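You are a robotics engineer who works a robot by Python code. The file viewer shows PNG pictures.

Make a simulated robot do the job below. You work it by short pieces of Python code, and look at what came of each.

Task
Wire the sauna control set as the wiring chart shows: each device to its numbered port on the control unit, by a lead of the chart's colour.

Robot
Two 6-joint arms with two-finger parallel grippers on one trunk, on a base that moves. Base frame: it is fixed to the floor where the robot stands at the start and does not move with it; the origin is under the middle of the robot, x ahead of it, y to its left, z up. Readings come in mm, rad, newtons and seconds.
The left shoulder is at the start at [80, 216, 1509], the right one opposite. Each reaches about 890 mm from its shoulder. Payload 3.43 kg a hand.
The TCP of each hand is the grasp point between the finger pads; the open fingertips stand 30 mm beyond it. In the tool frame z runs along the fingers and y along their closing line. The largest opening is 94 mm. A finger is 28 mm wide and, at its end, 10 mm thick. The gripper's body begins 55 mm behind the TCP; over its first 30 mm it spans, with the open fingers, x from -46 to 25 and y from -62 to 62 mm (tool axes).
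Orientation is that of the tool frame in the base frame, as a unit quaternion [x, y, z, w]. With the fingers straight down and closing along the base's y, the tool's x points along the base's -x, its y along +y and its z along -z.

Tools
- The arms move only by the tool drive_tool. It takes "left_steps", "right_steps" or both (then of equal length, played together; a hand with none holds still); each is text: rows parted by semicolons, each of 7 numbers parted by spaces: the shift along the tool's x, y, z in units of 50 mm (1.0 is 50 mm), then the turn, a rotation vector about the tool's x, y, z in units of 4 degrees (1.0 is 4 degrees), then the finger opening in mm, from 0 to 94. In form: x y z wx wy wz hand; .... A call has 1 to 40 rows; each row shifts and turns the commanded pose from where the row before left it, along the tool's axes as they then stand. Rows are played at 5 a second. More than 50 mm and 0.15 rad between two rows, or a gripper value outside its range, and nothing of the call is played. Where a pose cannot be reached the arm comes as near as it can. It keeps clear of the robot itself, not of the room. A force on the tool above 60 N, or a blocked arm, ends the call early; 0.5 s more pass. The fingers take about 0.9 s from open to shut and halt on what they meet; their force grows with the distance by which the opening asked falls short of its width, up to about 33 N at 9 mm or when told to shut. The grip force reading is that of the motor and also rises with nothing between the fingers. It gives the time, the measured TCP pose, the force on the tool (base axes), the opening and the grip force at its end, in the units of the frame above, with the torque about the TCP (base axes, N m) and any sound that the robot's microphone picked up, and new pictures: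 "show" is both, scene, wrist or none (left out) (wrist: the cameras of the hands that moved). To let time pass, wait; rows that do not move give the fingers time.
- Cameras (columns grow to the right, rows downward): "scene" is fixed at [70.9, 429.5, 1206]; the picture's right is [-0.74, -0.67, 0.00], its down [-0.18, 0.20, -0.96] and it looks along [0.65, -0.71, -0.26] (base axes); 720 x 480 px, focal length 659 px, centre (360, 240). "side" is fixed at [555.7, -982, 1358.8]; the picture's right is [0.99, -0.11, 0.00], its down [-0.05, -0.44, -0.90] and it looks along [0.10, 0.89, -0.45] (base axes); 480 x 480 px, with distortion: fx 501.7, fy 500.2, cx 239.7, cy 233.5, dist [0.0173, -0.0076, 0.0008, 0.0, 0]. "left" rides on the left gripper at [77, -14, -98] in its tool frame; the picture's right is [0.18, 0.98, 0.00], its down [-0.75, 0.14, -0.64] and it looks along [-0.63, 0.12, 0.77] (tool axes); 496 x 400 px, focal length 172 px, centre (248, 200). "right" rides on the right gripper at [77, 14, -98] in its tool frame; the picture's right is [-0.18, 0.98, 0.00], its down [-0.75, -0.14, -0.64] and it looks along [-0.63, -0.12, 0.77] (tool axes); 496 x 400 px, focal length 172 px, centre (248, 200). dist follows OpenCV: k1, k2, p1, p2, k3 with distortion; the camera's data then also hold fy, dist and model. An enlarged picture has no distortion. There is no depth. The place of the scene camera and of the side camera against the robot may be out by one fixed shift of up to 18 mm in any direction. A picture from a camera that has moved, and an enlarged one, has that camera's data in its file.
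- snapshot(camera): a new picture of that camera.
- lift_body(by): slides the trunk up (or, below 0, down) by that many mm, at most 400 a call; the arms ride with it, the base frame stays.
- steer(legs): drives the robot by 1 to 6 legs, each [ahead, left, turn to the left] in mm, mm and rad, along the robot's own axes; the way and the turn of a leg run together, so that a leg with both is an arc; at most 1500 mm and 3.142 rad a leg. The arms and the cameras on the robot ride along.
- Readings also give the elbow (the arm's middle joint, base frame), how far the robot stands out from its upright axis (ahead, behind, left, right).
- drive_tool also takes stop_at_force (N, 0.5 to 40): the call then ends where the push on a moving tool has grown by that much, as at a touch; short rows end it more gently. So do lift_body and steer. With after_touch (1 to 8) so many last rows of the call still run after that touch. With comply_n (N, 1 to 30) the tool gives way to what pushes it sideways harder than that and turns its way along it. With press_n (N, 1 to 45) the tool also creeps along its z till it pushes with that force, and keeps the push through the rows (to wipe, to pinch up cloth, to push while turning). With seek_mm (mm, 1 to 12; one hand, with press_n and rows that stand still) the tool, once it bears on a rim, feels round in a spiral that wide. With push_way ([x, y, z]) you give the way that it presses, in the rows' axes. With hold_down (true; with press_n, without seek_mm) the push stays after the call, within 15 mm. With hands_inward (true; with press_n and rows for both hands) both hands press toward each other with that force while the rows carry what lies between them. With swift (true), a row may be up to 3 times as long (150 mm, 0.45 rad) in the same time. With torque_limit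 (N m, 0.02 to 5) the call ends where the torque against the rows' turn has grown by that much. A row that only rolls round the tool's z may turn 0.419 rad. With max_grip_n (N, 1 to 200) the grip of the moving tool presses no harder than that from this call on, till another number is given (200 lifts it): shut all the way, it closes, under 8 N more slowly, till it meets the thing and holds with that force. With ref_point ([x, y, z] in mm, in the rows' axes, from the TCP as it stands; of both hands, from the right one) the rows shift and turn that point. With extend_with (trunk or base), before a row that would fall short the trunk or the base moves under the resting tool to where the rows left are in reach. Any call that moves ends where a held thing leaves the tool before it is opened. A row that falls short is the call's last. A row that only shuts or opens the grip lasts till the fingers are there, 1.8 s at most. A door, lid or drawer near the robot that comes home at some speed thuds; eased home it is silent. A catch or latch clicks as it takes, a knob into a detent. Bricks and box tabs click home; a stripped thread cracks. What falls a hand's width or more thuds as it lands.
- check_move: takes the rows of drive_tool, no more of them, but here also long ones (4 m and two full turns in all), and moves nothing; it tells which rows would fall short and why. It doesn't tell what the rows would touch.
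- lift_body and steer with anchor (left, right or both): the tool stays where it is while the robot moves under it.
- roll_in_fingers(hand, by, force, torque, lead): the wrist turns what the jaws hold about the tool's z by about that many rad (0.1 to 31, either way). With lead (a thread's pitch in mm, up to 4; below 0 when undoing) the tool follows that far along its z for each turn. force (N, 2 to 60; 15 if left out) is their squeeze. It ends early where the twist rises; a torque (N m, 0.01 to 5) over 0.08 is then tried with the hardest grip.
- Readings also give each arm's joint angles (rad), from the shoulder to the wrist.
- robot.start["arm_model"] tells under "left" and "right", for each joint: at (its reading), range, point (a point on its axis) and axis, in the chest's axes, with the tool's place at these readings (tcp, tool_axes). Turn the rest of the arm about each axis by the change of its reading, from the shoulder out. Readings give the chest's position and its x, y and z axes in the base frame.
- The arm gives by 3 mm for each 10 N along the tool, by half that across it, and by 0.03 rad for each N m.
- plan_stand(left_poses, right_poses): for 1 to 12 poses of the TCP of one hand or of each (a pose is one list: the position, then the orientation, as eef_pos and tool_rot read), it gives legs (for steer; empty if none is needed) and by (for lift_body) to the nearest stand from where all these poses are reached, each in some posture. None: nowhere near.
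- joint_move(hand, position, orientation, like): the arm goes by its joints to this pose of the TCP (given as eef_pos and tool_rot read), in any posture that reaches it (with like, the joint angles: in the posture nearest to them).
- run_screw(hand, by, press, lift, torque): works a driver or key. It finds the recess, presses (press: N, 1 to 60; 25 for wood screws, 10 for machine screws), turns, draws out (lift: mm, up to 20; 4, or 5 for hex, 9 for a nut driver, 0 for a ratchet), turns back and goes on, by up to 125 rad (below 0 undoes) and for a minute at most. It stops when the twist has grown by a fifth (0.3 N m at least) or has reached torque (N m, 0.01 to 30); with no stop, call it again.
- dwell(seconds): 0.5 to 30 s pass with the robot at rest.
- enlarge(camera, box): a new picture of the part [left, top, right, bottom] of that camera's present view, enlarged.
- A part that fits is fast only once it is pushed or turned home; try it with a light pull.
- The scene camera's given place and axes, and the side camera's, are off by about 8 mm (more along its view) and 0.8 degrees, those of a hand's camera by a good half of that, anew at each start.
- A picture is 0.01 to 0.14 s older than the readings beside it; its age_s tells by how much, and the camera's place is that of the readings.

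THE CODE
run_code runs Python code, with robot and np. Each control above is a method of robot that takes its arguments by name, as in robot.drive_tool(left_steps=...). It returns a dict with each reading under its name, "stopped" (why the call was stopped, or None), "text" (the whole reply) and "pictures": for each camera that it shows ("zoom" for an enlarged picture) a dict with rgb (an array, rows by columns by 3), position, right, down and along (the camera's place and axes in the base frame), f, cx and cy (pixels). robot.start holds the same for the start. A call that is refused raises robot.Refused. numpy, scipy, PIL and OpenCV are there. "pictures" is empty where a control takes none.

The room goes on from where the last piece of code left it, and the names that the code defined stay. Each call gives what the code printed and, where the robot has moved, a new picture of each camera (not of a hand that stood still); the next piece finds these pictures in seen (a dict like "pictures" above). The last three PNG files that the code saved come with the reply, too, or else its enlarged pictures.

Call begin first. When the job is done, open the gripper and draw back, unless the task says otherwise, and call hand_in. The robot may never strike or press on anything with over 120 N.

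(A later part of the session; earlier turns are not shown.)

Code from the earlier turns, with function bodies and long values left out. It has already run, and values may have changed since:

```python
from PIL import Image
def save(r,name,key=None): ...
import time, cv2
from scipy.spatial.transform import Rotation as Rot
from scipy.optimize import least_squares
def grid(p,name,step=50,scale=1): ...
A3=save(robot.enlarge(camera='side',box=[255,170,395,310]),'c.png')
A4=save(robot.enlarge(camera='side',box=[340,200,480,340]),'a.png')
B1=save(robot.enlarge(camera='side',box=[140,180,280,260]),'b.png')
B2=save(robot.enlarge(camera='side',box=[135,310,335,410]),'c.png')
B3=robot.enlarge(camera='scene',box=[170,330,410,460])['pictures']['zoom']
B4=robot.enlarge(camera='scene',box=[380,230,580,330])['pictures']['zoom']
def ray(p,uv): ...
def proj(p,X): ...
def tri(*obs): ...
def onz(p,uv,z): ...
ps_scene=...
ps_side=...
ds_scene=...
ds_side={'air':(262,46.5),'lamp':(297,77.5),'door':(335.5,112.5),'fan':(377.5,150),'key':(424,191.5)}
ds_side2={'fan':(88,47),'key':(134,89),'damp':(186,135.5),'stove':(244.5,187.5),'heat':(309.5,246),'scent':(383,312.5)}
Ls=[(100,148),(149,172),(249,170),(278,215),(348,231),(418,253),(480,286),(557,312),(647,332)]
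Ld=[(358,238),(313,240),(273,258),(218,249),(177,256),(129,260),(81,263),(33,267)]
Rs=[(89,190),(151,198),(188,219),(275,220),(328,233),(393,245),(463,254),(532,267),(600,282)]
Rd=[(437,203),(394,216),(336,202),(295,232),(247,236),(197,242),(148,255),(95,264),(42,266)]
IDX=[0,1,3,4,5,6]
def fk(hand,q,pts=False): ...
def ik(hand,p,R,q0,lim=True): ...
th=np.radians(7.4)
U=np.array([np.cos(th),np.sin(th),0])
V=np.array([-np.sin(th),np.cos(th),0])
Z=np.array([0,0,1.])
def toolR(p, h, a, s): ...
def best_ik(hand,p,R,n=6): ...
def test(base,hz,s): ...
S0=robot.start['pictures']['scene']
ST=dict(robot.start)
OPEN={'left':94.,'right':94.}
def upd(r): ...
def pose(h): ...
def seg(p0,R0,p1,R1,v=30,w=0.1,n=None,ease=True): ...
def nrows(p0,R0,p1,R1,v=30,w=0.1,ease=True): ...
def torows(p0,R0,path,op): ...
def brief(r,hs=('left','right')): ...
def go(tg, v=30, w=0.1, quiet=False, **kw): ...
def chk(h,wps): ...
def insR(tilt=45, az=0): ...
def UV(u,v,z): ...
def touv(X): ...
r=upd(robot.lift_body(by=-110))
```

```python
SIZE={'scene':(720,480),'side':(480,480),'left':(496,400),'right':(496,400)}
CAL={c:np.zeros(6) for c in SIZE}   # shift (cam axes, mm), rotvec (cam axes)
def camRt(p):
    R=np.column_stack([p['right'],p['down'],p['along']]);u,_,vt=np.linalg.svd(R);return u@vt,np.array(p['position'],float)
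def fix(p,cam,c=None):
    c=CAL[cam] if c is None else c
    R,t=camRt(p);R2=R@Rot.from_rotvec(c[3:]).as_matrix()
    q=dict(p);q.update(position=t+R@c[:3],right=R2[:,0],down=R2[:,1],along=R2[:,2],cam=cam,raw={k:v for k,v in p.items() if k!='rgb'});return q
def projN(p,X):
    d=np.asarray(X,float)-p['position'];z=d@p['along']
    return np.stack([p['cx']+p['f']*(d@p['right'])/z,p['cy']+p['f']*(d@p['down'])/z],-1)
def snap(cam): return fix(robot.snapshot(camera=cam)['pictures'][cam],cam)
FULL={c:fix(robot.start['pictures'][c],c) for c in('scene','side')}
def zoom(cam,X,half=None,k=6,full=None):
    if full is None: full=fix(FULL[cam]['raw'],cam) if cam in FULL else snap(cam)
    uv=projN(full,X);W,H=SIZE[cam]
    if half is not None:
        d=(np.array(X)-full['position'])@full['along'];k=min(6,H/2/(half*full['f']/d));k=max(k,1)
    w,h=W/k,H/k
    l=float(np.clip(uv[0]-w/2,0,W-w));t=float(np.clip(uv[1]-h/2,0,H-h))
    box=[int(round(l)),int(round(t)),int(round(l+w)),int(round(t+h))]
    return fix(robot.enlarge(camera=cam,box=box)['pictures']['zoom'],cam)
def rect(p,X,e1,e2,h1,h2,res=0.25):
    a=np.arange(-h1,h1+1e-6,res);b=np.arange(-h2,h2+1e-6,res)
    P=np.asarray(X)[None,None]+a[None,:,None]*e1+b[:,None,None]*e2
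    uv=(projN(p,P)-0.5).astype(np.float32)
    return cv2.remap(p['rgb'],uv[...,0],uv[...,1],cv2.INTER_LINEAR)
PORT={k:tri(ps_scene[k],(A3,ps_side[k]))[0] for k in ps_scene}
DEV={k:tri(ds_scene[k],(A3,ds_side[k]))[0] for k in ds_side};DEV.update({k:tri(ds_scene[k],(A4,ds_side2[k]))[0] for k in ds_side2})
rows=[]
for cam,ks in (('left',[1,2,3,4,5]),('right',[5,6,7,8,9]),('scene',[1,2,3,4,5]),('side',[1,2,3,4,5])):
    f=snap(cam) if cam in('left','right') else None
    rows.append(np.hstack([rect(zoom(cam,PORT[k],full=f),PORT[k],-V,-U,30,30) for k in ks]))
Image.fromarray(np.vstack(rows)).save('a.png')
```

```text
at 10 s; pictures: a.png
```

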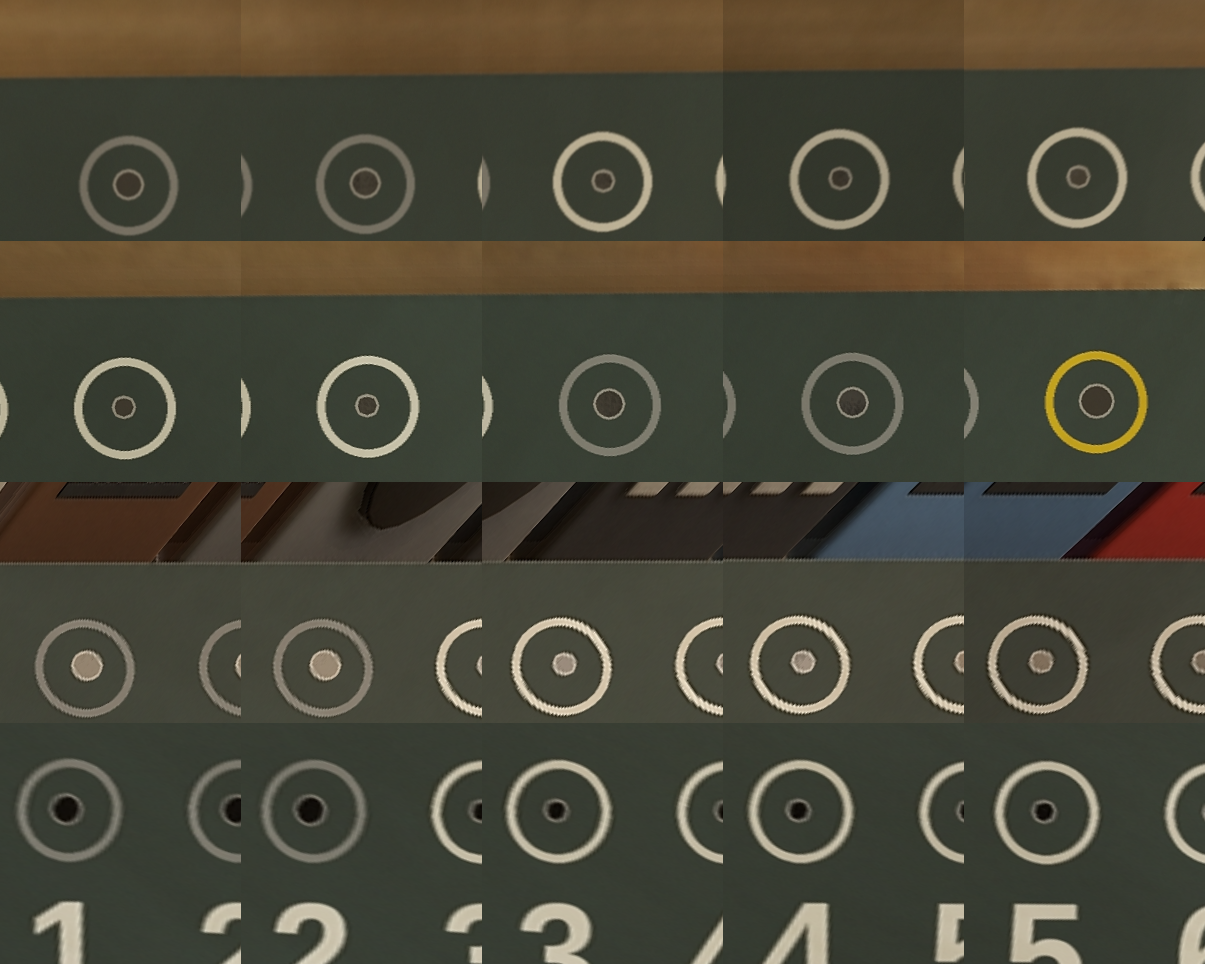

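```python
from scipy.signal import fftconvolve
COL={1:'b',2:'b',3:'w',4:'w',5:'w',6:'w',7:'b',8:'b',9:'y'}
CH={'lamp':1,'fan':2,'air':3,'damp':4,'heat':5,'door':6,'scent':7,'stove':8,'key':9}
RAD={'w':2.6,'b':3.5,'y':3.9}
LM={**PORT,**DEV}
def circ(im,r,res=0.25,wd=0.5,search=None):
    g=cv2.GaussianBlur(np.log(im.astype(np.float32)+20),(0,0),1.0)
    gx=cv2.Sobel(g,cv2.CV_32F,1,0);gy=cv2.Sobel(g,cv2.CV_32F,0,1)
    z=((gx+1j*gy)**2).sum(-1);m=np.abs(z);z=z/(m+0.1)
    n=int((r+3*wd)/res)+1;y,x=np.mgrid[-n:n+1,-n:n+1]*res;rr=np.hypot(x,y)
    w=np.exp(-.5*((rr-r)/wd)**2);K=w*np.exp(-2j*np.arctan2(y,x))/w.sum()
    S=fftconvolve(z,K,mode='same').real
    H,W=S.shape;yy,xx=np.mgrid[:H,:W]
    S2=np.where(np.hypot(yy-(H-1)/2,xx-(W-1)/2)*res<=(search or 1e3),S,-1);S2[[0,-1]]=-1;S2[:,[0,-1]]=-1
    i,j=np.unravel_index(S2.argmax(),S.shape)
    dx=.5*(S[i,j-1]-S[i,j+1])/(S[i,j-1]-2*S[i,j]+S[i,j+1]);dy=.5*(S[i-1,j]-S[i+1,j])/(S[i-1,j]-2*S[i,j]+S[i+1,j])
    return (j+np.clip(dx,-1,1)-(W-1)/2)*res,(i+np.clip(dy,-1,1)-(H-1)/2)*res,S[i,j]
def detect(cam,k,full=None,search=22):
    X=LM[k]
    if full is not None:
        uv=projN(full,X);W,H=SIZE[cam]
        if (X-full['position'])@full['along']<20 or not(15<uv[0]<W-15 and 15<uv[1]<H-15): return None
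    p=zoom(cam,X,full=full);r=RAD[COL[CH.get(k,k)]]
    if k in PORT:
        a,b,s=circ(rect(p,X,-V,-U,36,36),11.5,wd=1.0,search=search);X=X-a*V-b*U
        if s<.3: return None
        a,b,s=circ(rect(p,X,-V,-U,8,8),r,search=2.5)
    else: a,b,s=circ(rect(p,X,-V,-U,30,30),r,search=search)
    X=X-a*V-b*U
    return dict(cam=cam,k=k,raw=p['raw'],uv=projN(p,X),s=s,X=X,patch=rect(p,X,-V,-U,8,8))
OBS=[];VIEW=[0]
def collect(cam,search=22,thr=.35,keys=None):
    f=snap(cam) if cam in('left','right') else None
    VIEW[0]+=1;o=[detect(cam,k,f,search) for k in (keys or LM)];o=[x for x in o if x and x['s']>thr]
    for x in o: x['view']=VIEW[0]
    OBS.extend(o);print(cam,' '.join('%s:%.2f(%.0f,%.0f)'%(x['k'],x['s'],*(touv(x['X'])-touv(LM[x['k']]))[:2]) for x in o))
    row=np.zeros((65,65*18,3),np.uint8)
    for x in o: i=list(LM).index(x['k']);row[:,65*i:65*i+65]=x['patch']
    return row
rows=[collect(c) for c in SIZE]
Image.fromarray(np.vstack(rows)).save('a.png')
```

```text
scene 1:0.80(-16,8) 2:0.77(-16,9) 3:0.79(-15,9) 4:0.76(-15,10) 5:0.74(-15,11) 6:0.74(-14,11) 7:0.74(-14,11) 8:0.71(-14,11) 9:0.68(-13,11)
side 1:0.80(9,14) 2:0.83(8,13) 3:0.80(8,11) 4:0.83(8,11) 5:0.83(8,10) 6:0.82(8,9) 7:0.84(8,9) 8:0.86(7,8) 9:0.86(7,7) lamp:0.85(10,15) door:0.65(10,14) fan:0.62(10,13) key:0.74(10,11) damp:0.76(9,11) stove:0.88(9,10) heat:0.89(9,8) scent:0.83(9,7)
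left 1:0.87(-16,-2) 2:0.86(-16,-1) 3:0.85(-15,-0) 4:0.85(-14,1) 5:0.84(-14,2) 6:0.84(-14,2) 7:0.87(-13,2) air:0.77(-21,-3) lamp:0.89(-20,-2) door:0.70(-19,-0) damp:0.68(-16,2) stove:0.77(-15,2) heat:0.83(-14,0)
right 2:0.88(-13,-0) 3:0.84(-12,-1) 4:0.85(-12,-1) 5:0.85(-11,-1) 6:0.84(-11,-1) 7:0.86(-11,-2) 8:0.85(-10,-2) 9:0.85(-10,-3) lamp:0.91(-13,2) door:0.78(-12,2) fan:0.66(-11,1) stove:0.91(-9,-1) heat:0.90(-8,-3) scent:0.80(-7,-4)
at 10 s; pictures: a.png
```

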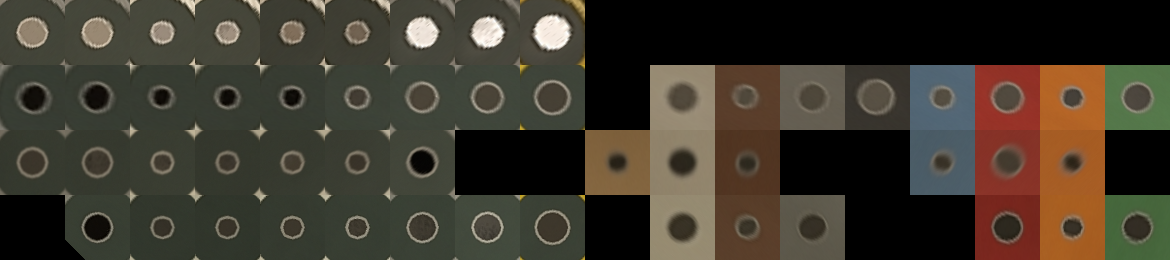

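```python
def rollz(R,deg): return R@Rot.from_euler('z',deg,degrees=True).as_matrix()
plan=[((UV(20,200,1050),insR(40,-20)),(UV(20,-200,1050),insR(40,20))),
      ((UV(0,110,1030),insR(15,-40)),(UV(0,-260,1030),insR(15,-30))),
      ((UV(0,260,1030),insR(15,30)),(UV(0,-110,1030),insR(15,40))),
      ((UV(10,140,1060),rollz(insR(10),70)),(UV(10,-200,1060),rollz(insR(10),70))),
      ((UV(10,200,1060),rollz(insR(10),-70)),(UV(10,-140,1060),rollz(insR(10),-70))),
      ((UV(-80,150,1010),insR(45)),(UV(-80,-150,1010),insR(45)))]
rows=[]
for L,R_ in plan:
    t1,t2=chk('left',[L]),chk('right',[R_])
    if 'every row' not in t1 or 'every row' not in t2: print(t1,t2);continue
    r=go({'left':L,'right':R_},quiet=True)
    if r['stopped']: break
    upd(robot.dwell(seconds=0.5));brief(r,())
    rows+= [collect('left',search=28),collect('right',search=28)]
Image.fromarray(np.vstack(rows)).save('a.png')
```

```text
left 3:0.83(-12,7) 4:0.83(-12,8) 5:0.84(-11,9) 6:0.84(-11,10) 7:0.83(-11,11) air:0.73(-22,2) lamp:0.87(-21,4) door:0.82(-20,6) fan:0.52(-19,8) key:0.78(-17,9) damp:0.54(-16,11) stove:0.72(-15,11) heat:0.58(-15,11) scent:0.70(-13,11)
right 4:0.86(-15,-7) 5:0.86(-14,-7) 6:0.84(-14,-7) 7:0.86(-14,-6) air:0.71(-20,-9) lamp:0.89(-19,-8) door:0.79(-18,-7) fan:0.63(-17,-6) key:0.83(-16,-6) damp:0.80(-15,-5) stove:0.90(-15,-5) heat:0.90(-14,-5) scent:0.83(-13,-5)
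left 1:0.87(-10,3) 2:0.87(-10,4) 3:0.86(-9,4) 4:0.86(-9,5) 5:0.84(-8,6) 6:0.83(-8,6) 7:0.85(-7,6) 8:0.80(-7,6) 9:0.80(-7,6) air:0.76(-16,2) lamp:0.89(-15,3) door:0.83(-14,5) fan:0.56(-13,5) key:0.73(-12,6) damp:0.63(-10,6) stove:0.78(-10,6)
right 9:0.87(-7,-1) stove:0.90(-6,1) heat:0.90(-6,-0)
left 1:0.87(-12,-3) lamp:0.89(-16,-2) door:0.85(-15,-1)
right 1:0.88(-11,-4) 2:0.88(-10,-4) 3:0.87(-10,-4) 4:0.87(-9,-4) 5:0.85(-9,-4) 6:0.85(-9,-5) 7:0.86(-8,-5) 8:0.87(-8,-5) 9:0.87(-7,-6) door:0.75(-10,-1) fan:0.64(-9,-2) key:0.82(-8,-3) damp:0.82(-8,-3) stove:0.91(-7,-4) heat:0.91(-6,-5) scent:0.85(-5,-7)
left 1:0.88(-6,3) 2:0.87(-5,4) 3:0.86(-5,4) 4:0.85(-4,4) 5:0.48(-3,4) air:0.79(-10,3) lamp:0.89(-9,4) door:0.85(-8,4) fan:0.60(-7,4) key:0.77(-6,4)
right 8:0.88(-5,-3) 9:0.89(-5,-4) stove:0.91(-3,-1) heat:0.91(-3,-3) scent:0.85(-2,-5)
left 1:0.89(-8,-8) 2:0.88(-7,-7) air:0.79(-12,-7) lamp:0.89(-11,-7) door:0.86(-10,-6)
right 4:0.57(-7,-3) 5:0.82(-7,-4) 6:0.86(-7,-4) 7:0.86(-7,-5) 8:0.87(-7,-6) 9:0.89(-6,-7) door:0.80(-7,0) fan:0.65(-7,-1) key:0.86(-6,-2) damp:0.82(-5,-3) stove:0.92(-5,-4) heat:0.91(-5,-6) scent:0.86(-4,-7)
left 1:0.84(-25,-3) 2:0.85(-24,-0) 3:0.83(-23,2) 4:0.85(-23,4) 5:0.82(-22,6) 6:0.82(-21,8) 7:0.82(-21,9)
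right 3:0.83(-19,-7) 4:0.83(-19,-6) 5:0.83(-18,-5) 6:0.83(-18,-4) 7:0.87(-17,-3) 8:0.85(-16,-3) 9:0.86(-16,-2) lamp:0.77(-26,-9) door:0.68(-24,-7) fan:0.50(-24,-5) key:0.68(-22,-4) damp:0.61(-22,-3) stove:0.67(-19,-1) heat:0.68(-18,-1) scent:0.54(-16,-1)
at 37 s; pictures: scene, right, left, side, a.png
```

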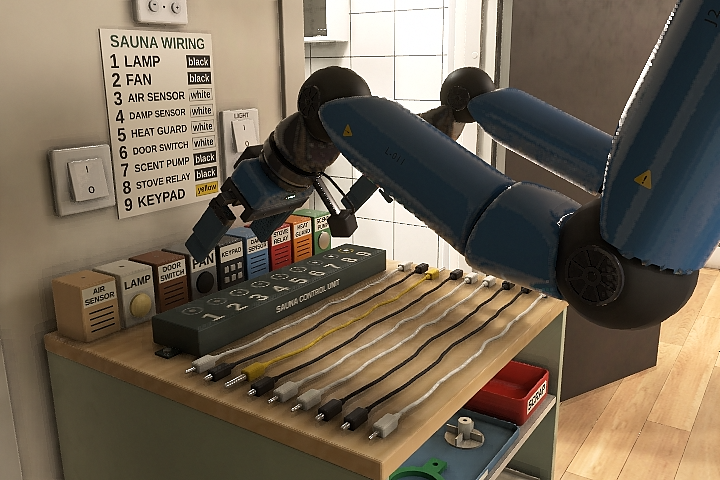

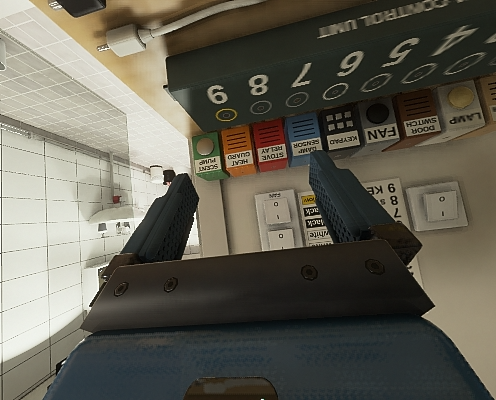

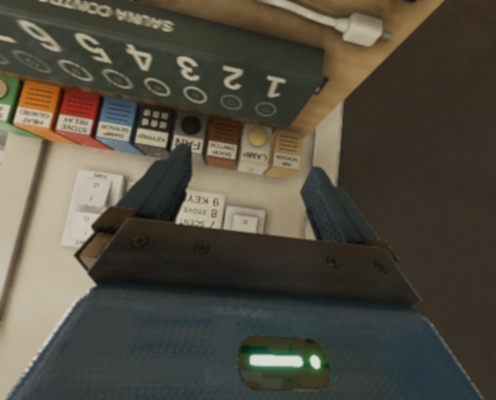

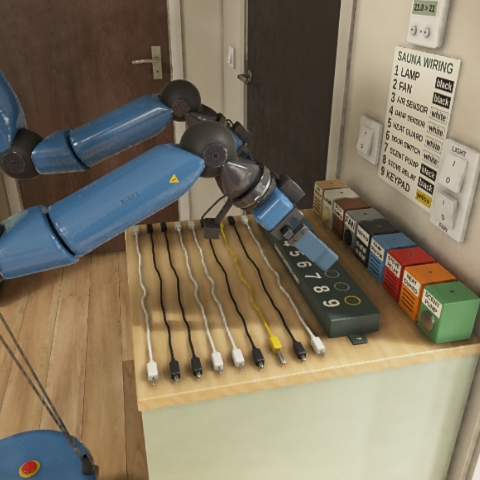

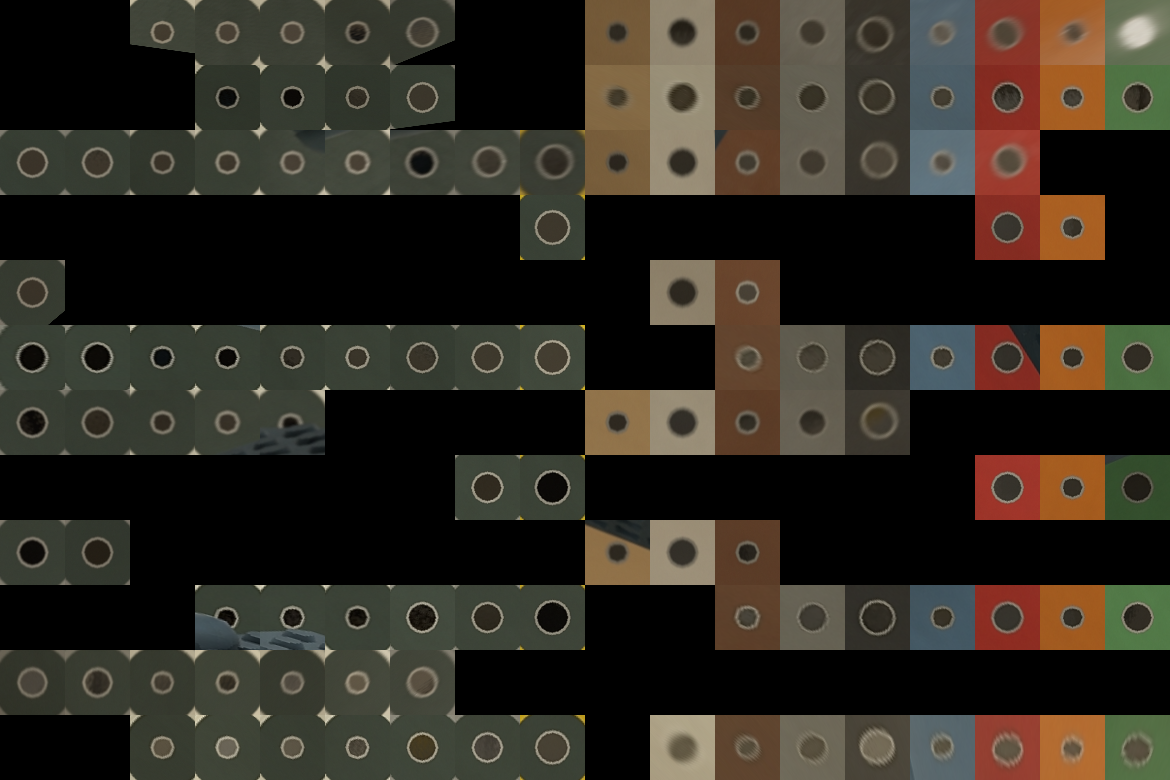

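```python
for k,(p,uv) in ds_scene.items():
    OBS.append(dict(cam='scene',k=k,raw={a:b for a,b in p.items() if a!='rgb'},uv=np.array(uv)+0.0,s=.5,view=1))
OBS.append(dict(cam='side',k='air',raw={a:b for a,b in A3.items() if a!='rgb'},uv=np.array(ds_side['air'])+0.0,s=.5,view=2))
def bundle():
    cams=list(SIZE);keys=list(LM);views=sorted({o['view'] for o in OBS if o['cam'] in('left','right')})
    pre=[]
    for o in OBS:
        R,t=camRt(o['raw']);pre.append((cams.index(o['cam']),keys.index(o['k']),views.index(o['view']) if o['view'] in views else -1,R,t,(o['uv']-[o['raw']['cx'],o['raw']['cy']])/o['raw']['f']))
    ci,ki,vi,Rs,ts,ns=[np.array(x) for x in zip(*pre)]
    def f(x,det=False):
        c=x[:24].reshape(4,6);X=x[24:24+3*len(keys)].reshape(-1,3);e=np.vstack([x[24+3*len(keys):].reshape(-1,6),np.zeros(6)])
        d=np.einsum('nji,nj->ni',Rs,X[ki]-ts)-c[ci,:3]-e[vi,:3]
        d=Rot.from_rotvec(-(c[ci,3:]+e[vi,3:])).apply(d)
        r=(d[:,:2]/d[:,2:]-ns)*d[:,2:]
        if det: return r,c,X,e
        return np.r_[(r/0.12).ravel(),(c[:2]/[12,12,15,.015,.015,.015]).ravel(),(c[2:]/[5,5,6,.01,.01,.01]).ravel(),(e[:-1]/[.7,.7,.7,.002,.002,.002]).ravel()]
    x0=np.r_[np.concatenate([CAL[c] for c in cams]),np.concatenate([LM[k] for k in keys]),np.zeros(6*len(views))]
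    s=least_squares(f,x0,x_scale='jac');s=least_squares(f,s.x,loss='soft_l1',f_scale=2,x_scale='jac')
    r,c,X,e=f(s.x,True)
    for i,n in enumerate(cams): CAL[n]=c[i];print(n,c[i,:3],np.degrees(c[i,3:]),'rms',np.sqrt((r[ci==i]**2).mean()),'max',np.abs(r[ci==i]).max())
    for i,k in enumerate(keys): LM[k]=X[i];print(k,X[i],touv(X[i]))
    print(np.c_[e[:,:3],np.degrees(e[:,3:])])
bundle()
```

```text
scene [-3.469 13.862  4.594] [0.612 0.27  0.597] rms 0.06344172517336014 max 0.19817077008126618
side [-2.327 13.322 -3.662] [-0.127 -0.303 -0.372] rms 0.05668194678901458 max 0.17241495413347643
left [-2.548  1.678  6.537] [ 0.257 -0.079  0.27 ] rms 0.08152066184661697 max 0.5300013635711888
right [-1.228 -4.838  9.157] [-0.156 -0.111  0.144] rms 0.03427606422202407 max 0.20834833894619456
1 [754.458  -9.852 895.447] [ -4.446 164.087 895.447]
2 [760.072 -51.431 895.36 ] [ -4.233 122.131 895.36 ]
3 [765.679 -93.026 895.269] [ -4.031  80.161 895.269]
4 [ 771.315 -134.601  895.252] [ -3.796  38.206 895.252]
5 [ 776.945 -176.191  895.217] [ -3.57   -3.762 895.217]
6 [ 782.528 -217.757  895.114] [ -3.386 -45.701 895.114]
7 [ 788.143 -259.378  895.097] [ -3.179 -87.7   895.097]
8 [ 793.76 -300.9   894.95] [  -2.956 -129.599  894.95 ]
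9 [ 799.383 -342.492  894.872] [  -2.737 -171.568  894.872]
air [872.037  70.438 934.578] [122.495 228.565 934.578]
lamp [879.871  13.096 934.422] [122.879 170.691 934.422]
door [887.631 -44.324 934.346] [123.179 112.75  934.346]
fan [ 895.358 -101.769  934.27 ] [123.442  54.788 934.27 ]
key [ 903.147 -159.177  934.075] [123.772  -3.144 934.075]
damp [ 910.894 -216.606  934.122] [124.059 -61.093 934.122]
stove [ 918.618 -274.034  934.041] [ 124.322 -119.038  934.041]
heat [ 926.461 -331.432  933.897] [ 124.707 -176.968  933.897]
scent [ 934.122 -388.859  933.848] [ 124.907 -234.903  933.848]
[[ 0.27  -0.051  0.403 -0.009  0.101  0.024]
 [-0.274 -0.087  1.175 -0.011  0.024 -0.   ]
 [ 0.01  -0.096 -0.378  0.08  -0.028 -0.06 ]
 [-0.59   0.159 -0.059 -0.063 -0.026 -0.047]
 [-0.525  0.231 -0.099  0.032 -0.01   0.013]
 [ 0.22   0.318 -0.265 -0.017  0.035  0.04 ]
 [-0.069  0.017 -0.334  0.006 -0.027 -0.001]
 [-0.481  0.237 -0.799 -0.004 -0.01   0.001]
 [-0.397 -0.177 -0.515 -0.053 -0.04  -0.018]
 [ 0.366 -0.547 -0.048  0.06  -0.002  0.062]
 [ 0.492  0.25   0.234 -0.024  0.037  0.054]
 [ 0.401 -0.509  0.433  0.037  0.114 -0.028]
 [ 0.157 -0.136  0.86  -0.019 -0.027 -0.002]
 [ 0.294  0.292 -0.155 -0.007 -0.152 -0.021]
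 [ 0.     0.     0.     0.     0.     0.   ]]
at 37 s; pictures: none, as the robot has not moved
```

```python
d=LM['air']-LM['scent'];th=np.arctan2(-d[0],d[1]);print(np.degrees(th))
U=np.array([np.cos(th),np.sin(th),0]);V=np.array([-np.sin(th),np.cos(th),0]);O=np.array([*LM[5][:2],0])
def UV(u,v,z): return O+u*U+v*V+z*Z
def touv(X): d=np.array(X)-O;return np.array([d@U,d@V,d[2]])
f_=lambda p,c: fix(p,c)
for a,b in zip(Ls,Ld): X,e=tri((fix(B3,'scene'),a),(fix(B1,'side'),b));print('L',touv(X),e)
for a,b in zip(Rs,Rd): X,e=tri((fix(B4,'scene'),a),(fix(B2,'side'),b));print('R',touv(X),e)
def pickR(end,a=45): return toolR(V*end,Z,np.radians(a),1)
L=(UV(-190,200,960),pickR(1));R_=(UV(-190,-200,960),pickR(-1))
print(chk('left',[L]),chk('right',[R_]))
```

```text
7.698187669626171
L [-80.016 227.249 866.381] [0.31, 0.31]
L [-109.835  231.137  866.137] [0.47, 0.47]
L [-140.716  210.407  866.319] [0.04, 0.04]
L [-173.435  231.06   866.464] [0.34, 0.34]
L [-201.304  226.405  866.38 ] [0.56, 0.56]
L [-232.301  226.488  866.986] [0.36, 0.36]
L [-262.396  231.603  865.982] [0.01, 0.01]
L [-292.983  231.83   866.307] [0.05, 0.05]
R [ -80.031 -225.362  865.761] [0.02, 0.02]
R [-110.069 -230.671  865.465] [0.01, 0.01]
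R [-140.595 -210.048  865.856] [0.3, 0.3]
R [-173.008 -231.136  865.495] [0.07, 0.07]
R [-201.237 -227.159  865.078] [0.5, 0.5]
R [-231.87  -226.306  865.442] [0.09, 0.09]
R [-261.967 -230.89   865.469] [0.1, 0.1]
R [-292.792 -230.944  865.146] [0.37, 0.37]
R [-323.151 -226.397  865.649] [0.05, 0.05]
every row is in reach every row is in reach
at 37 s; pictures: scene, side
```

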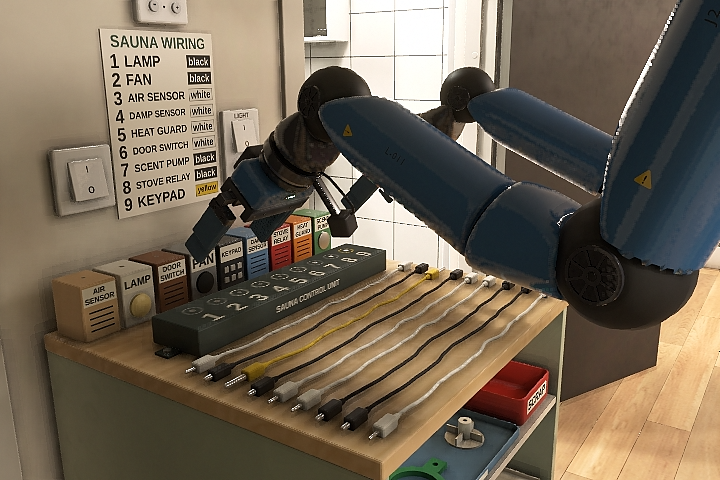

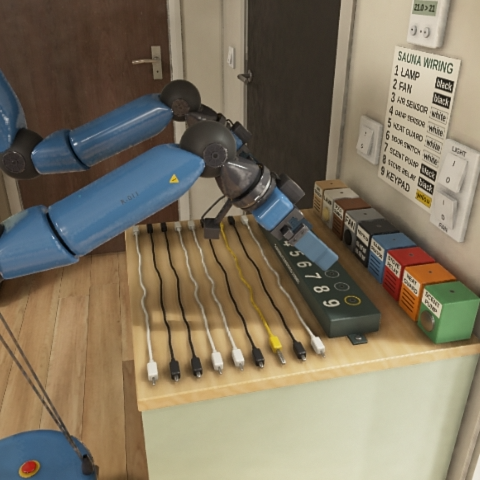

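```python
OPEN['left']=94
r=go({'right':(UV(-150,-330,1080),insR(45)),'left':(UV(-190,200,1000),pickR(1))})
r=go({'left':(UV(-190,215,950),pickR(1))})
f=snap('left')
ims=[]
for i in range(9):
    X=UV(-80-30.4*i,228,866);p=zoom('left',X,half=35,full=f);ims.append(rect(p,X,U,-V,15,40,res=0.125))
im=np.hstack(ims);Image.fromarray(im[:,:241*5]).save('a.png');Image.fromarray(im[:,241*5:]).save('b.png')
print(touv(f['position']))
```

```text
! left hand out of reach, approached as far as the arm can: row 20 (row 20: joint 5 at its end (1 is at the shoulder); short by 6.0 mm and 0.087 rad)
right [685.2, -478.3, 1062.8] F [-0.6, -0.9, 0.2] w 94.1 g 0.1 q [0.257, 0.173, 0.0, 2.042, 0.178, -1.45, -0.202]
left [596.7, -11.4, 1002.5] F [0.5, 0.4, 0.3] w 94.0 g 0.0 q [-0.297, 0.429, 0.0, 1.58, -0.518, -2.011, -1.056]
  err [ 12.698  45.01  -17.2  ] [-0.045  0.243 -0.141]
  err [34.834 -7.955  2.5  ] [-16.515 -21.706  18.995]
left [559.3, 11.8, 949.0] F [0.1, -0.4, 0.1] w 94.0 g 0.0 q [-0.36, 0.354, 0.0, 1.407, -0.792, -1.955, -1.449]
  err [-0.557  0.38  -1.   ] [-0.067 -0.263 -0.081]
[-206.257  199.543 1066.278]
at 43 s; pictures: scene, right, left, side, a.png, b.png
```

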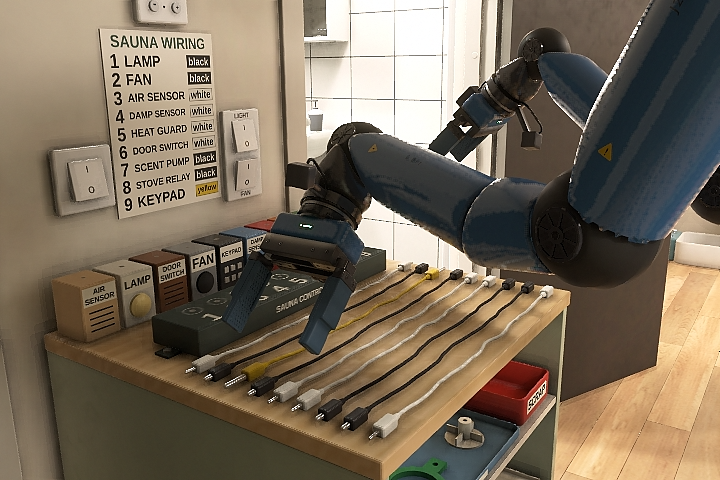

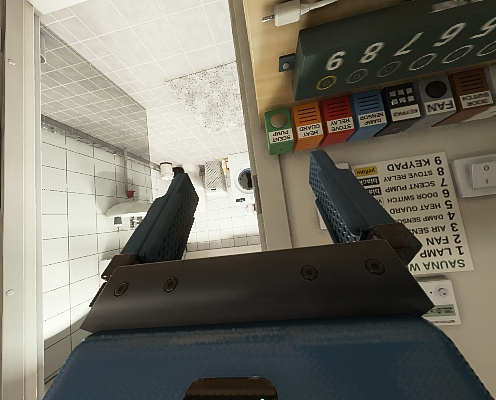

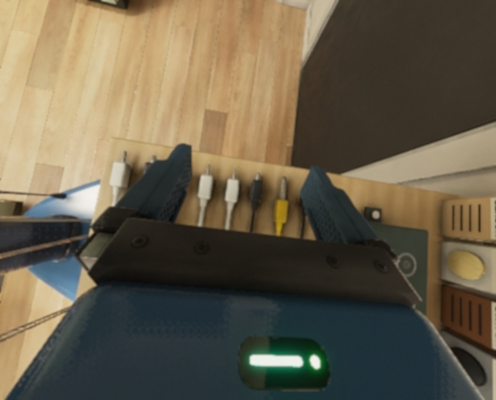

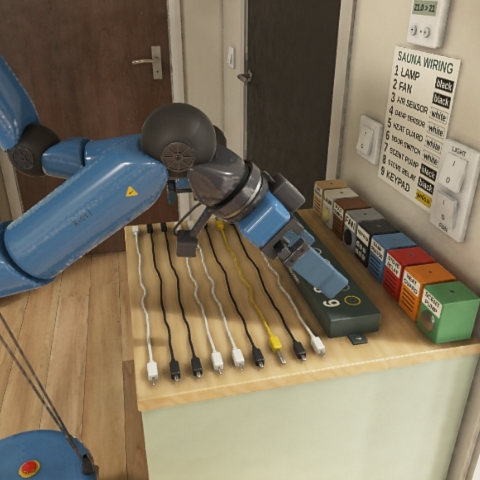

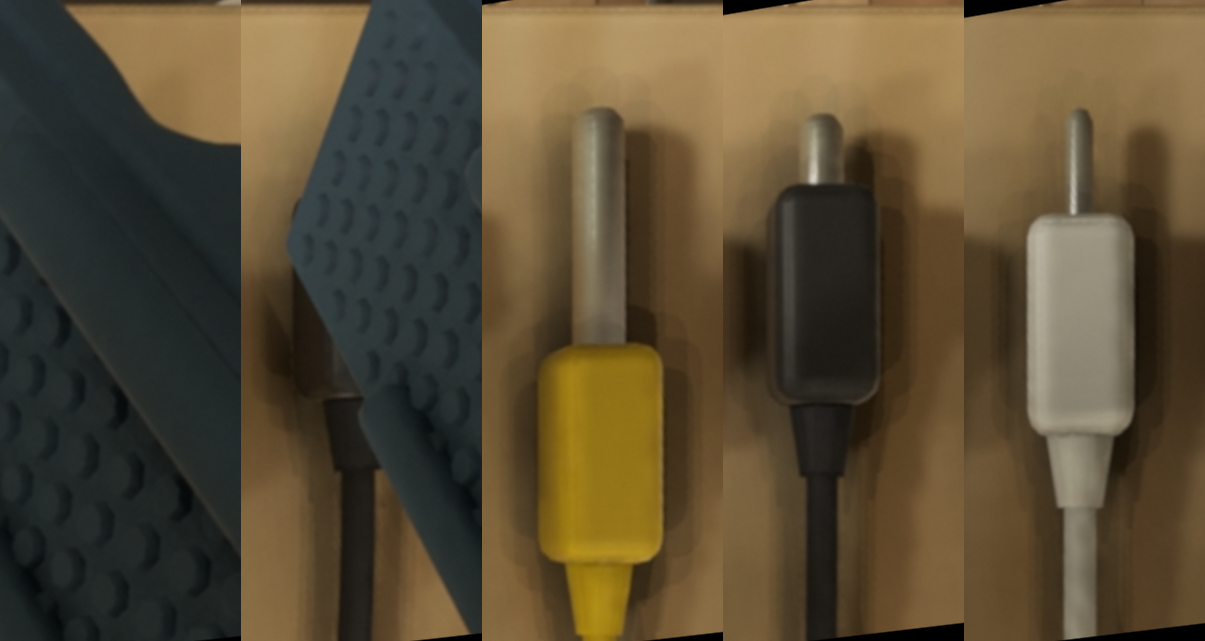

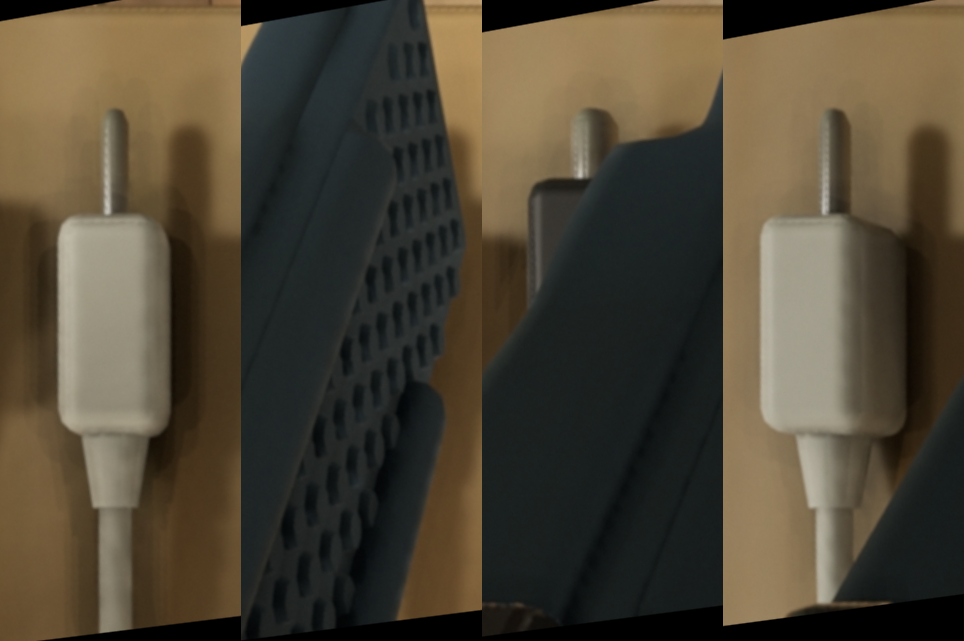

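```python
def chest(): return np.array(ST['chest position'],float),np.array(ST['chest axes'],float).T
def ikw(h,p,R,q0=None,dz=0):
    c,Rc=chest();c=c+[0,0,dz]
    return ik(h,Rc.T@(np.array(p)-c),Rc.T@R,ST[h+'_joint angles'] if q0 is None else q0)
def fkw(h,q,dz=0):
    c,Rc=chest();T,R,P=fk(h,q,True);c=c+[0,0,dz];return c+Rc@T,Rc@R,[c+Rc@x for x in P]
TZ=859.3;AX=TZ+6.5
PIN={'w':14,'b':9.5,'y':30};VC={'w':227.4,'b':231.4,'y':211.3}
LC='wbybwwbbw';LU=[-80.3,-110.3,-141.1,-173.6,-202,-232.6,-262.8,-293.6,-324]
def grasp_pose(C,p,a,apex=17,clr=1.0):
    # C plug body centre, p pin dir; finger corner (x=-14,z=30) sits clr over the bench, apex mm behind the plug's front face
    R=toolR(p,Z,np.radians(a),1);K=C+p*(13-apex)+Z*(clr-6.5)
    return K-R@[-14,0,30],R
print(ST['chest position'])
for dz in (60,0,-60):
  for i in (0,1,4,8):
    s=''
    for h,e in (('left',1),('right',-1)):
        T,R=grasp_pose(UV(LU[i],e*VC[LC[i]],AX),e*V,60)
        for up in (0,100):
            q,er,m=ikw(h,T+up*Z,R,[-.3,.4,0,1.4,-.8,-1.8,-1.4],dz);s+=' | %s e%.0f m%.2f'%(np.round(q[IDX],2) if h=='left' else '',er,m)
        P=fkw(h,q,dz)[2]
    print(dz,i,s,'elbow',touv(P[2]).round(),'wrist',touv(P[4]).round())
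```

```text
[60.0, -249.2, 1396.9]
60 0  | [-0.36  0.8   0.22 -0.93 -1.38 -0.93] e53 m0.18 | [-0.36  0.92  0.22 -0.94 -1.59 -1.02] e13 m0.18 |  e45 m0.18 |  e4 m0.18 elbow [-345. -105. 1263.] wrist [ -85.  -28. 1093.]
60 1  | [-0.37  0.78  0.22 -0.93 -1.43 -0.9 ] e37 m0.18 | [-0.38  0.77  0.48 -0.95 -1.72 -1.11] e0 m0.29 |  e29 m0.18 |  e0 m0.30 elbow [-400. -119. 1193.] wrist [-110.  -31. 1090.]
60 4  | [-0.45  0.56  0.54 -0.9  -1.68 -0.93] e0 m0.33 | [-0.45  0.39  1.16 -0.99 -1.94 -1.31] e0 m0.06 |  e0 m0.35 |  e0 m0.12 elbow [-499. -139. 1125.] wrist [-202.  -27. 1090.]
60 8  | [-0.59  0.13  1.2  -0.87 -1.93 -1.04] e0 m0.08 | [-0.58  0.02  1.63 -1.01 -2.01 -1.33] e26 m0.00 |  e0 m0.15 |  e6 m0.00 elbow [-611. -177. 1094.] wrist [-327.  -30. 1088.]
0 0  | [-0.36  0.87  0.22 -0.94 -1.51 -0.98] e28 m0.18 | [-0.36  0.83  0.57 -0.98 -1.79 -1.23] e0 m0.22 |  e19 m0.18 |  e0 m0.23 elbow [-381. -115. 1153.] wrist [ -80.  -27. 1090.]
0 1  | [-0.38  0.85  0.22 -0.93 -1.57 -0.95] e12 m0.18 | [-0.38  0.67  0.87 -1.01 -1.88 -1.35] e0 m0.13 |  e2 m0.18 |  e0 m0.17 elbow [-415. -123. 1119.] wrist [-110.  -31. 1090.]
0 4  | [-0.45  0.42  0.98 -0.95 -1.86 -1.18] e0 m0.15 | [-0.45  0.36  1.37 -1.07 -2.01 -1.49] e8 m0.00 |  e0 m0.20 |  e0 m0.03 elbow [-500. -139. 1065.] wrist [-202.  -27. 1090.]
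0 8  | [-0.59  0.06  1.47 -0.95 -2.01 -1.21] e10 m0.00 | [-0.58 -0.01  1.83 -1.11 -2.01 -1.51] e45 m0.00 |  e0 m0.04 |  e25 m0.00 elbow [-620. -182. 1033.] wrist [-338.  -38. 1082.]
-60 0  | [-0.36  0.94  0.22 -0.95 -1.63 -1.04] e6 m0.18 | [-0.36  0.78  0.87 -1.04 -1.92 -1.45] e0 m0.09 |  e0 m0.35 |  e0 m0.12 elbow [-387. -117. 1086.] wrist [ -80.  -27. 1090.]
-60 1  | [-0.38  0.72  0.66 -0.97 -1.79 -1.21] e0 m0.22 | [-0.38  0.66  1.08 -1.07 -1.98 -1.53] e0 m0.03 |  e0 m0.25 |  e0 m0.08 elbow [-415. -123. 1059.] wrist [-110.  -31. 1090.]
-60 4  | [-0.45  0.38  1.23 -1.01 -1.98 -1.37] e0 m0.03 | [-0.45  0.35  1.56 -1.17 -2.01 -1.67] e26 m0.00 |  e0 m0.09 |  e11 m0.00 elbow [-498. -138. 1006.] wrist [-208.  -29. 1085.]
-60 8  | [-0.58  0.01  1.7  -1.04 -2.01 -1.39] e33 m0.00 | [-0.58 -0.01  1.99 -1.22 -2.01 -1.7 ] e60 m0.00 |  e13 m0.00 |  e39 m0.00 elbow [-618. -181.  974.] wrist [-347.  -44. 1074.]
at 43 s; pictures: none, as the robot has not moved
```

```python
class Halt(Exception): pass
def track(h,path,dz=0,q=None):
    q=np.array(ST[h+'_joint angles']) if q is None else q;ms=[];es=[];js=[]
    for p,R in path:
        q2,e,m=ikw(h,p,R,q,dz);js.append(np.abs(q2-q).max());q=q2;ms.append(m);es.append(e)
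    return q,min(ms),max(es),max(js)
def play(paths,quiet=False,force=False,**kw):
    n=max(len(p) for p in paths.values())
    paths={h:p+[p[-1]]*(n-len(p)) for h,p in paths.items()}
    for h,p in paths.items():
        q,m,e,j=track(h,p)
        if (m<0.015 or e>2 or j>.45) and not force: raise Halt('%s path margin %.2f err %.1f jump %.2f'%(h,m,e,j))
    rows={h:torows(*pose(h),paths[h],OPEN[h]) for h in paths}
    for i in range(0,n,40):
        r=upd(robot.drive_tool(**{h+'_steps':';'.join(rows[h][i:i+40]) for h in paths},**kw))
        bad=r['stopped'] or 'out of reach' in r['text']
        if bad: break
    if not quiet or bad:
        brief(r,tuple(paths))
        for h in paths:
            p,R=pose(h);print('  at',touv(p).round(1),'err',(p-paths[h][-1][0]).round(1),np.degrees(Rot.from_matrix(R@paths[h][-1][1].T).as_rotvec()).round(2))
    else: brief(r,())
    if bad and 'stop_at_force' not in kw: raise Halt(r['text'])
    return r
def go(tg,v=30,w=0.1,quiet=False,**kw):
    st={h:pose(h) for h in tg}
    tg={h:(np.array(t[0],float) if t[0] is not None else st[h][0],t[1] if t[1] is not None else st[h][1]) for h,t in tg.items()}
    n=max(nrows(*st[h],*tg[h],v,w) for h in tg)
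    return play({h:seg(*st[h],*tg[h],n=n) for h in tg},quiet,**kw)
def jpath(h,p,R,v=25,w=0.09,q0=None):
    # joint-space blend, as a list of poses
    pa,Ra=pose(h);qa,_,_=ikw(h,pa,Ra);qb,e,m=ikw(h,p,R,q0 if q0 is not None else qa)
    if e>1: raise Halt('no ik %.1f'%e)
    fine=[fkw(h,qa+(qb-qa)*s)[:2] for s in np.linspace(0,1,21)]
    n=int(np.ceil(1.3*20*max(max(np.linalg.norm(a[0]-b[0])/v,Rot.from_matrix(a[1].T@b[1]).magnitude()/w) for a,b in zip(fine,fine[1:]))))
    ss=np.arange(1,n+1)/n;ss=.5*ss+.5*(.5-.5*np.cos(np.pi*ss))
    return [fkw(h,qa+(qb-qa)*s)[:2] for s in ss]
def trunk(z,**kw):
    by=z-ST['chest position'][2]
    if abs(by)>3:
        r=upd(robot.lift_body(by=float(by),**kw));brief(r,())
        if r['stopped']: raise Halt(r['text'])
    print('trunk',ST['chest position'][2],touv(pose('left')[0]).round(),touv(pose('right')[0]).round())
def grip(h,op,n=1,**kw):
    OPEN[h]=op;r=upd(robot.drive_tool(**{h+'_steps':';'.join(['0 0 0 0 0 0 %.1f'%op]*n)},**kw));brief(r,(h,));return r
C=UV(LU[0],VC['w'],AX);T,R=grasp_pose(C,V,55,apex=18.5)
print(touv(T),[ikw('left',T+u*Z,R,dz=-80)[1:] for u in (0,50,100)])
OPEN['left']=19.5;OPEN['right']=19.5
go({'left':(T+140*Z,R)});grip('right',19.5)
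trunk(1317)
```

```text
[-80.3   205.356 888.975] [(np.float64(3.88344913923619e-13), np.float64(0.25433090425770355)), (np.float64(1.6774263390263936e-13), np.float64(0.13046473908582001)), (np.float64(4.549458458319331e-12), np.float64(0.041422009365868595))]
left [670.2, 15.6, 1030.8] F [-0.9, -0.4, -0.4] w 19.8 g 0.0 q [-0.351, 0.761, 0.0, 0.883, -0.953, -1.899, -1.429]
  at [ -80.1  204.4 1030.8] err [ 0.3 -1.   1.8] [ 0.4   0.23 -0.  ]
right [685.1, -478.0, 1063.0] F [0.8, 0.2, -1.0] w 19.4 g 0.0 q [0.255, 0.173, 0.0, 2.044, 0.176, -1.452, -0.201]
trunk 1318.4 [-79. 205. 950.] [-132. -286.  984.]
at 48 s; pictures: scene, right, left, side
```

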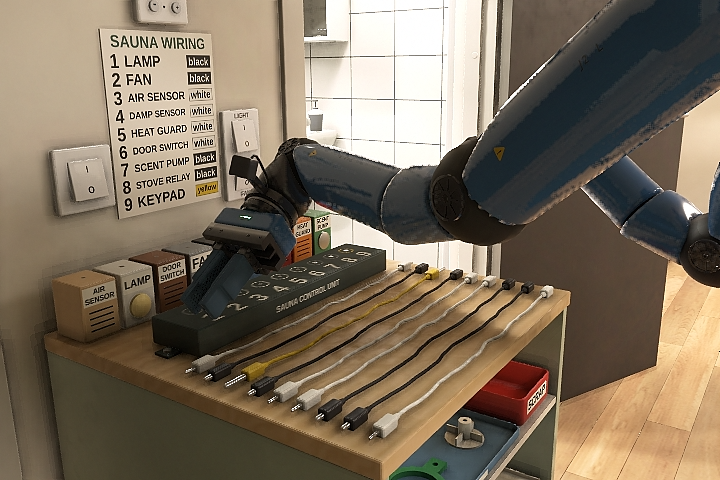

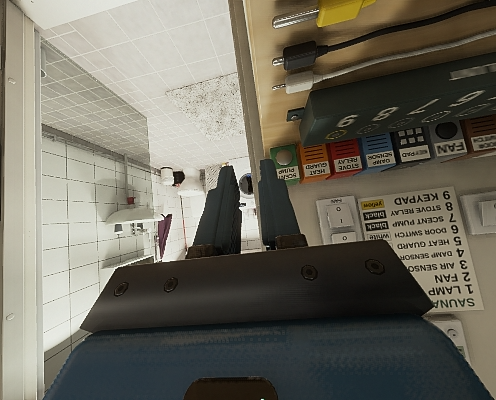

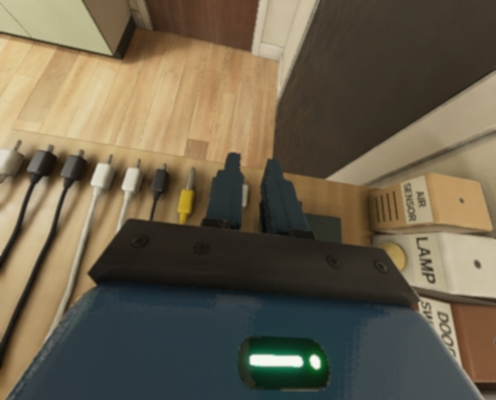

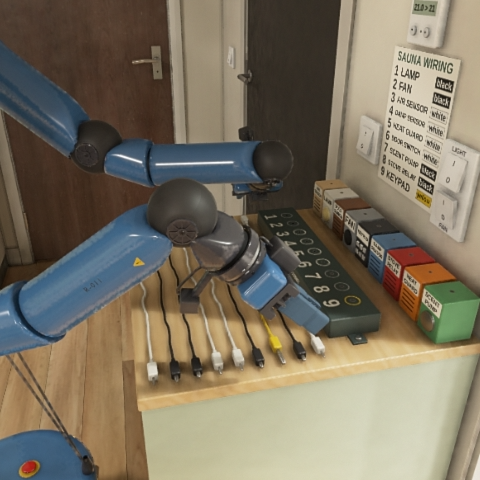

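```python
def line(im,p,A,B,col):
    a,b=projN(p,np.array([A,B]))-0.5
    if np.all(np.abs([a,b])<1e4): cv2.line(im,tuple((a*16).astype(int).tolist()),tuple((b*16).astype(int).tolist()),col,1,cv2.LINE_AA,4)
def box(im,p,c,R,lo,hi,col):
    import itertools
    P=[np.array(x) for x in itertools.product(*zip(lo,hi))]
    for i,a in enumerate(P):
        for b in P[i+1:]:
            if (a!=b).sum()==1: line(im,p,c+R@a,c+R@b,col)
def ring(im,p,c,e1,e2,r,col,n=16):
    P=[c+r*(np.cos(t)*e1+np.sin(t)*e2) for t in np.linspace(0,2*np.pi,n+1)]
    for a,b in zip(P,P[1:]): line(im,p,a,b,col)
PR={'w':1.75,'b':2.75,'y':3.2}
def drawplug(im,p,C,pd,hd,c,col=(255,0,255)):
    s=np.cross(pd,hd);box(im,p,C,np.column_stack([pd,hd,s]),[-13,-6.5,-6.5],[13,6.5,6.5],col)
    line(im,p,C+13*pd,C+(13+PIN[c])*pd,col);ring(im,p,C+(13+PIN[c])*pd,hd,s,PR[c],col)
def drawfing(im,p,h,col=(0,255,0)):
    T,R=pose(h);w=ST[h+'_width']/2
    box(im,p,T,R,[-14,w,5],[14,w+10,30],col);box(im,p,T,R,[-14,-w-10,5],[14,-w,30],col)
def sheet(ims,name='a.png',H=480):
    Image.fromarray(np.hstack([cv2.resize(i,(int(i.shape[1]*H/i.shape[0]),H),interpolation=cv2.INTER_CUBIC) if i.shape[0]!=H else i for i in ims])).save(name)
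def viewpick(h,C,pd,c,name='a.png',half=40):
    ims=[]
    for cam in (h,'scene','side'):
        p=zoom(cam,C+8*Z,half=half);im=p['rgb'].copy();drawplug(im,p,C,pd,Z,c);drawfing(im,p,h)
        ims.append(im[:,120:600] if cam=='scene' else im)
    sheet(ims,name)
go({'left':(T+20*Z,R)},v=15)
viewpick('left',C,V,'w')
```

```text
left [668.6, 16.5, 909.1] F [0.1, 0.2, 0.8] w 19.8 g 0.0 q [-0.347, 0.771, 0.0, 0.737, -0.915, -1.817, -1.311]
  at [-81.6 205.5 909.1] err [-1.3 -0.1  0.1] [-0.02 -0.02  0.25]
at 49 s; pictures: scene, left, side, a.png
```

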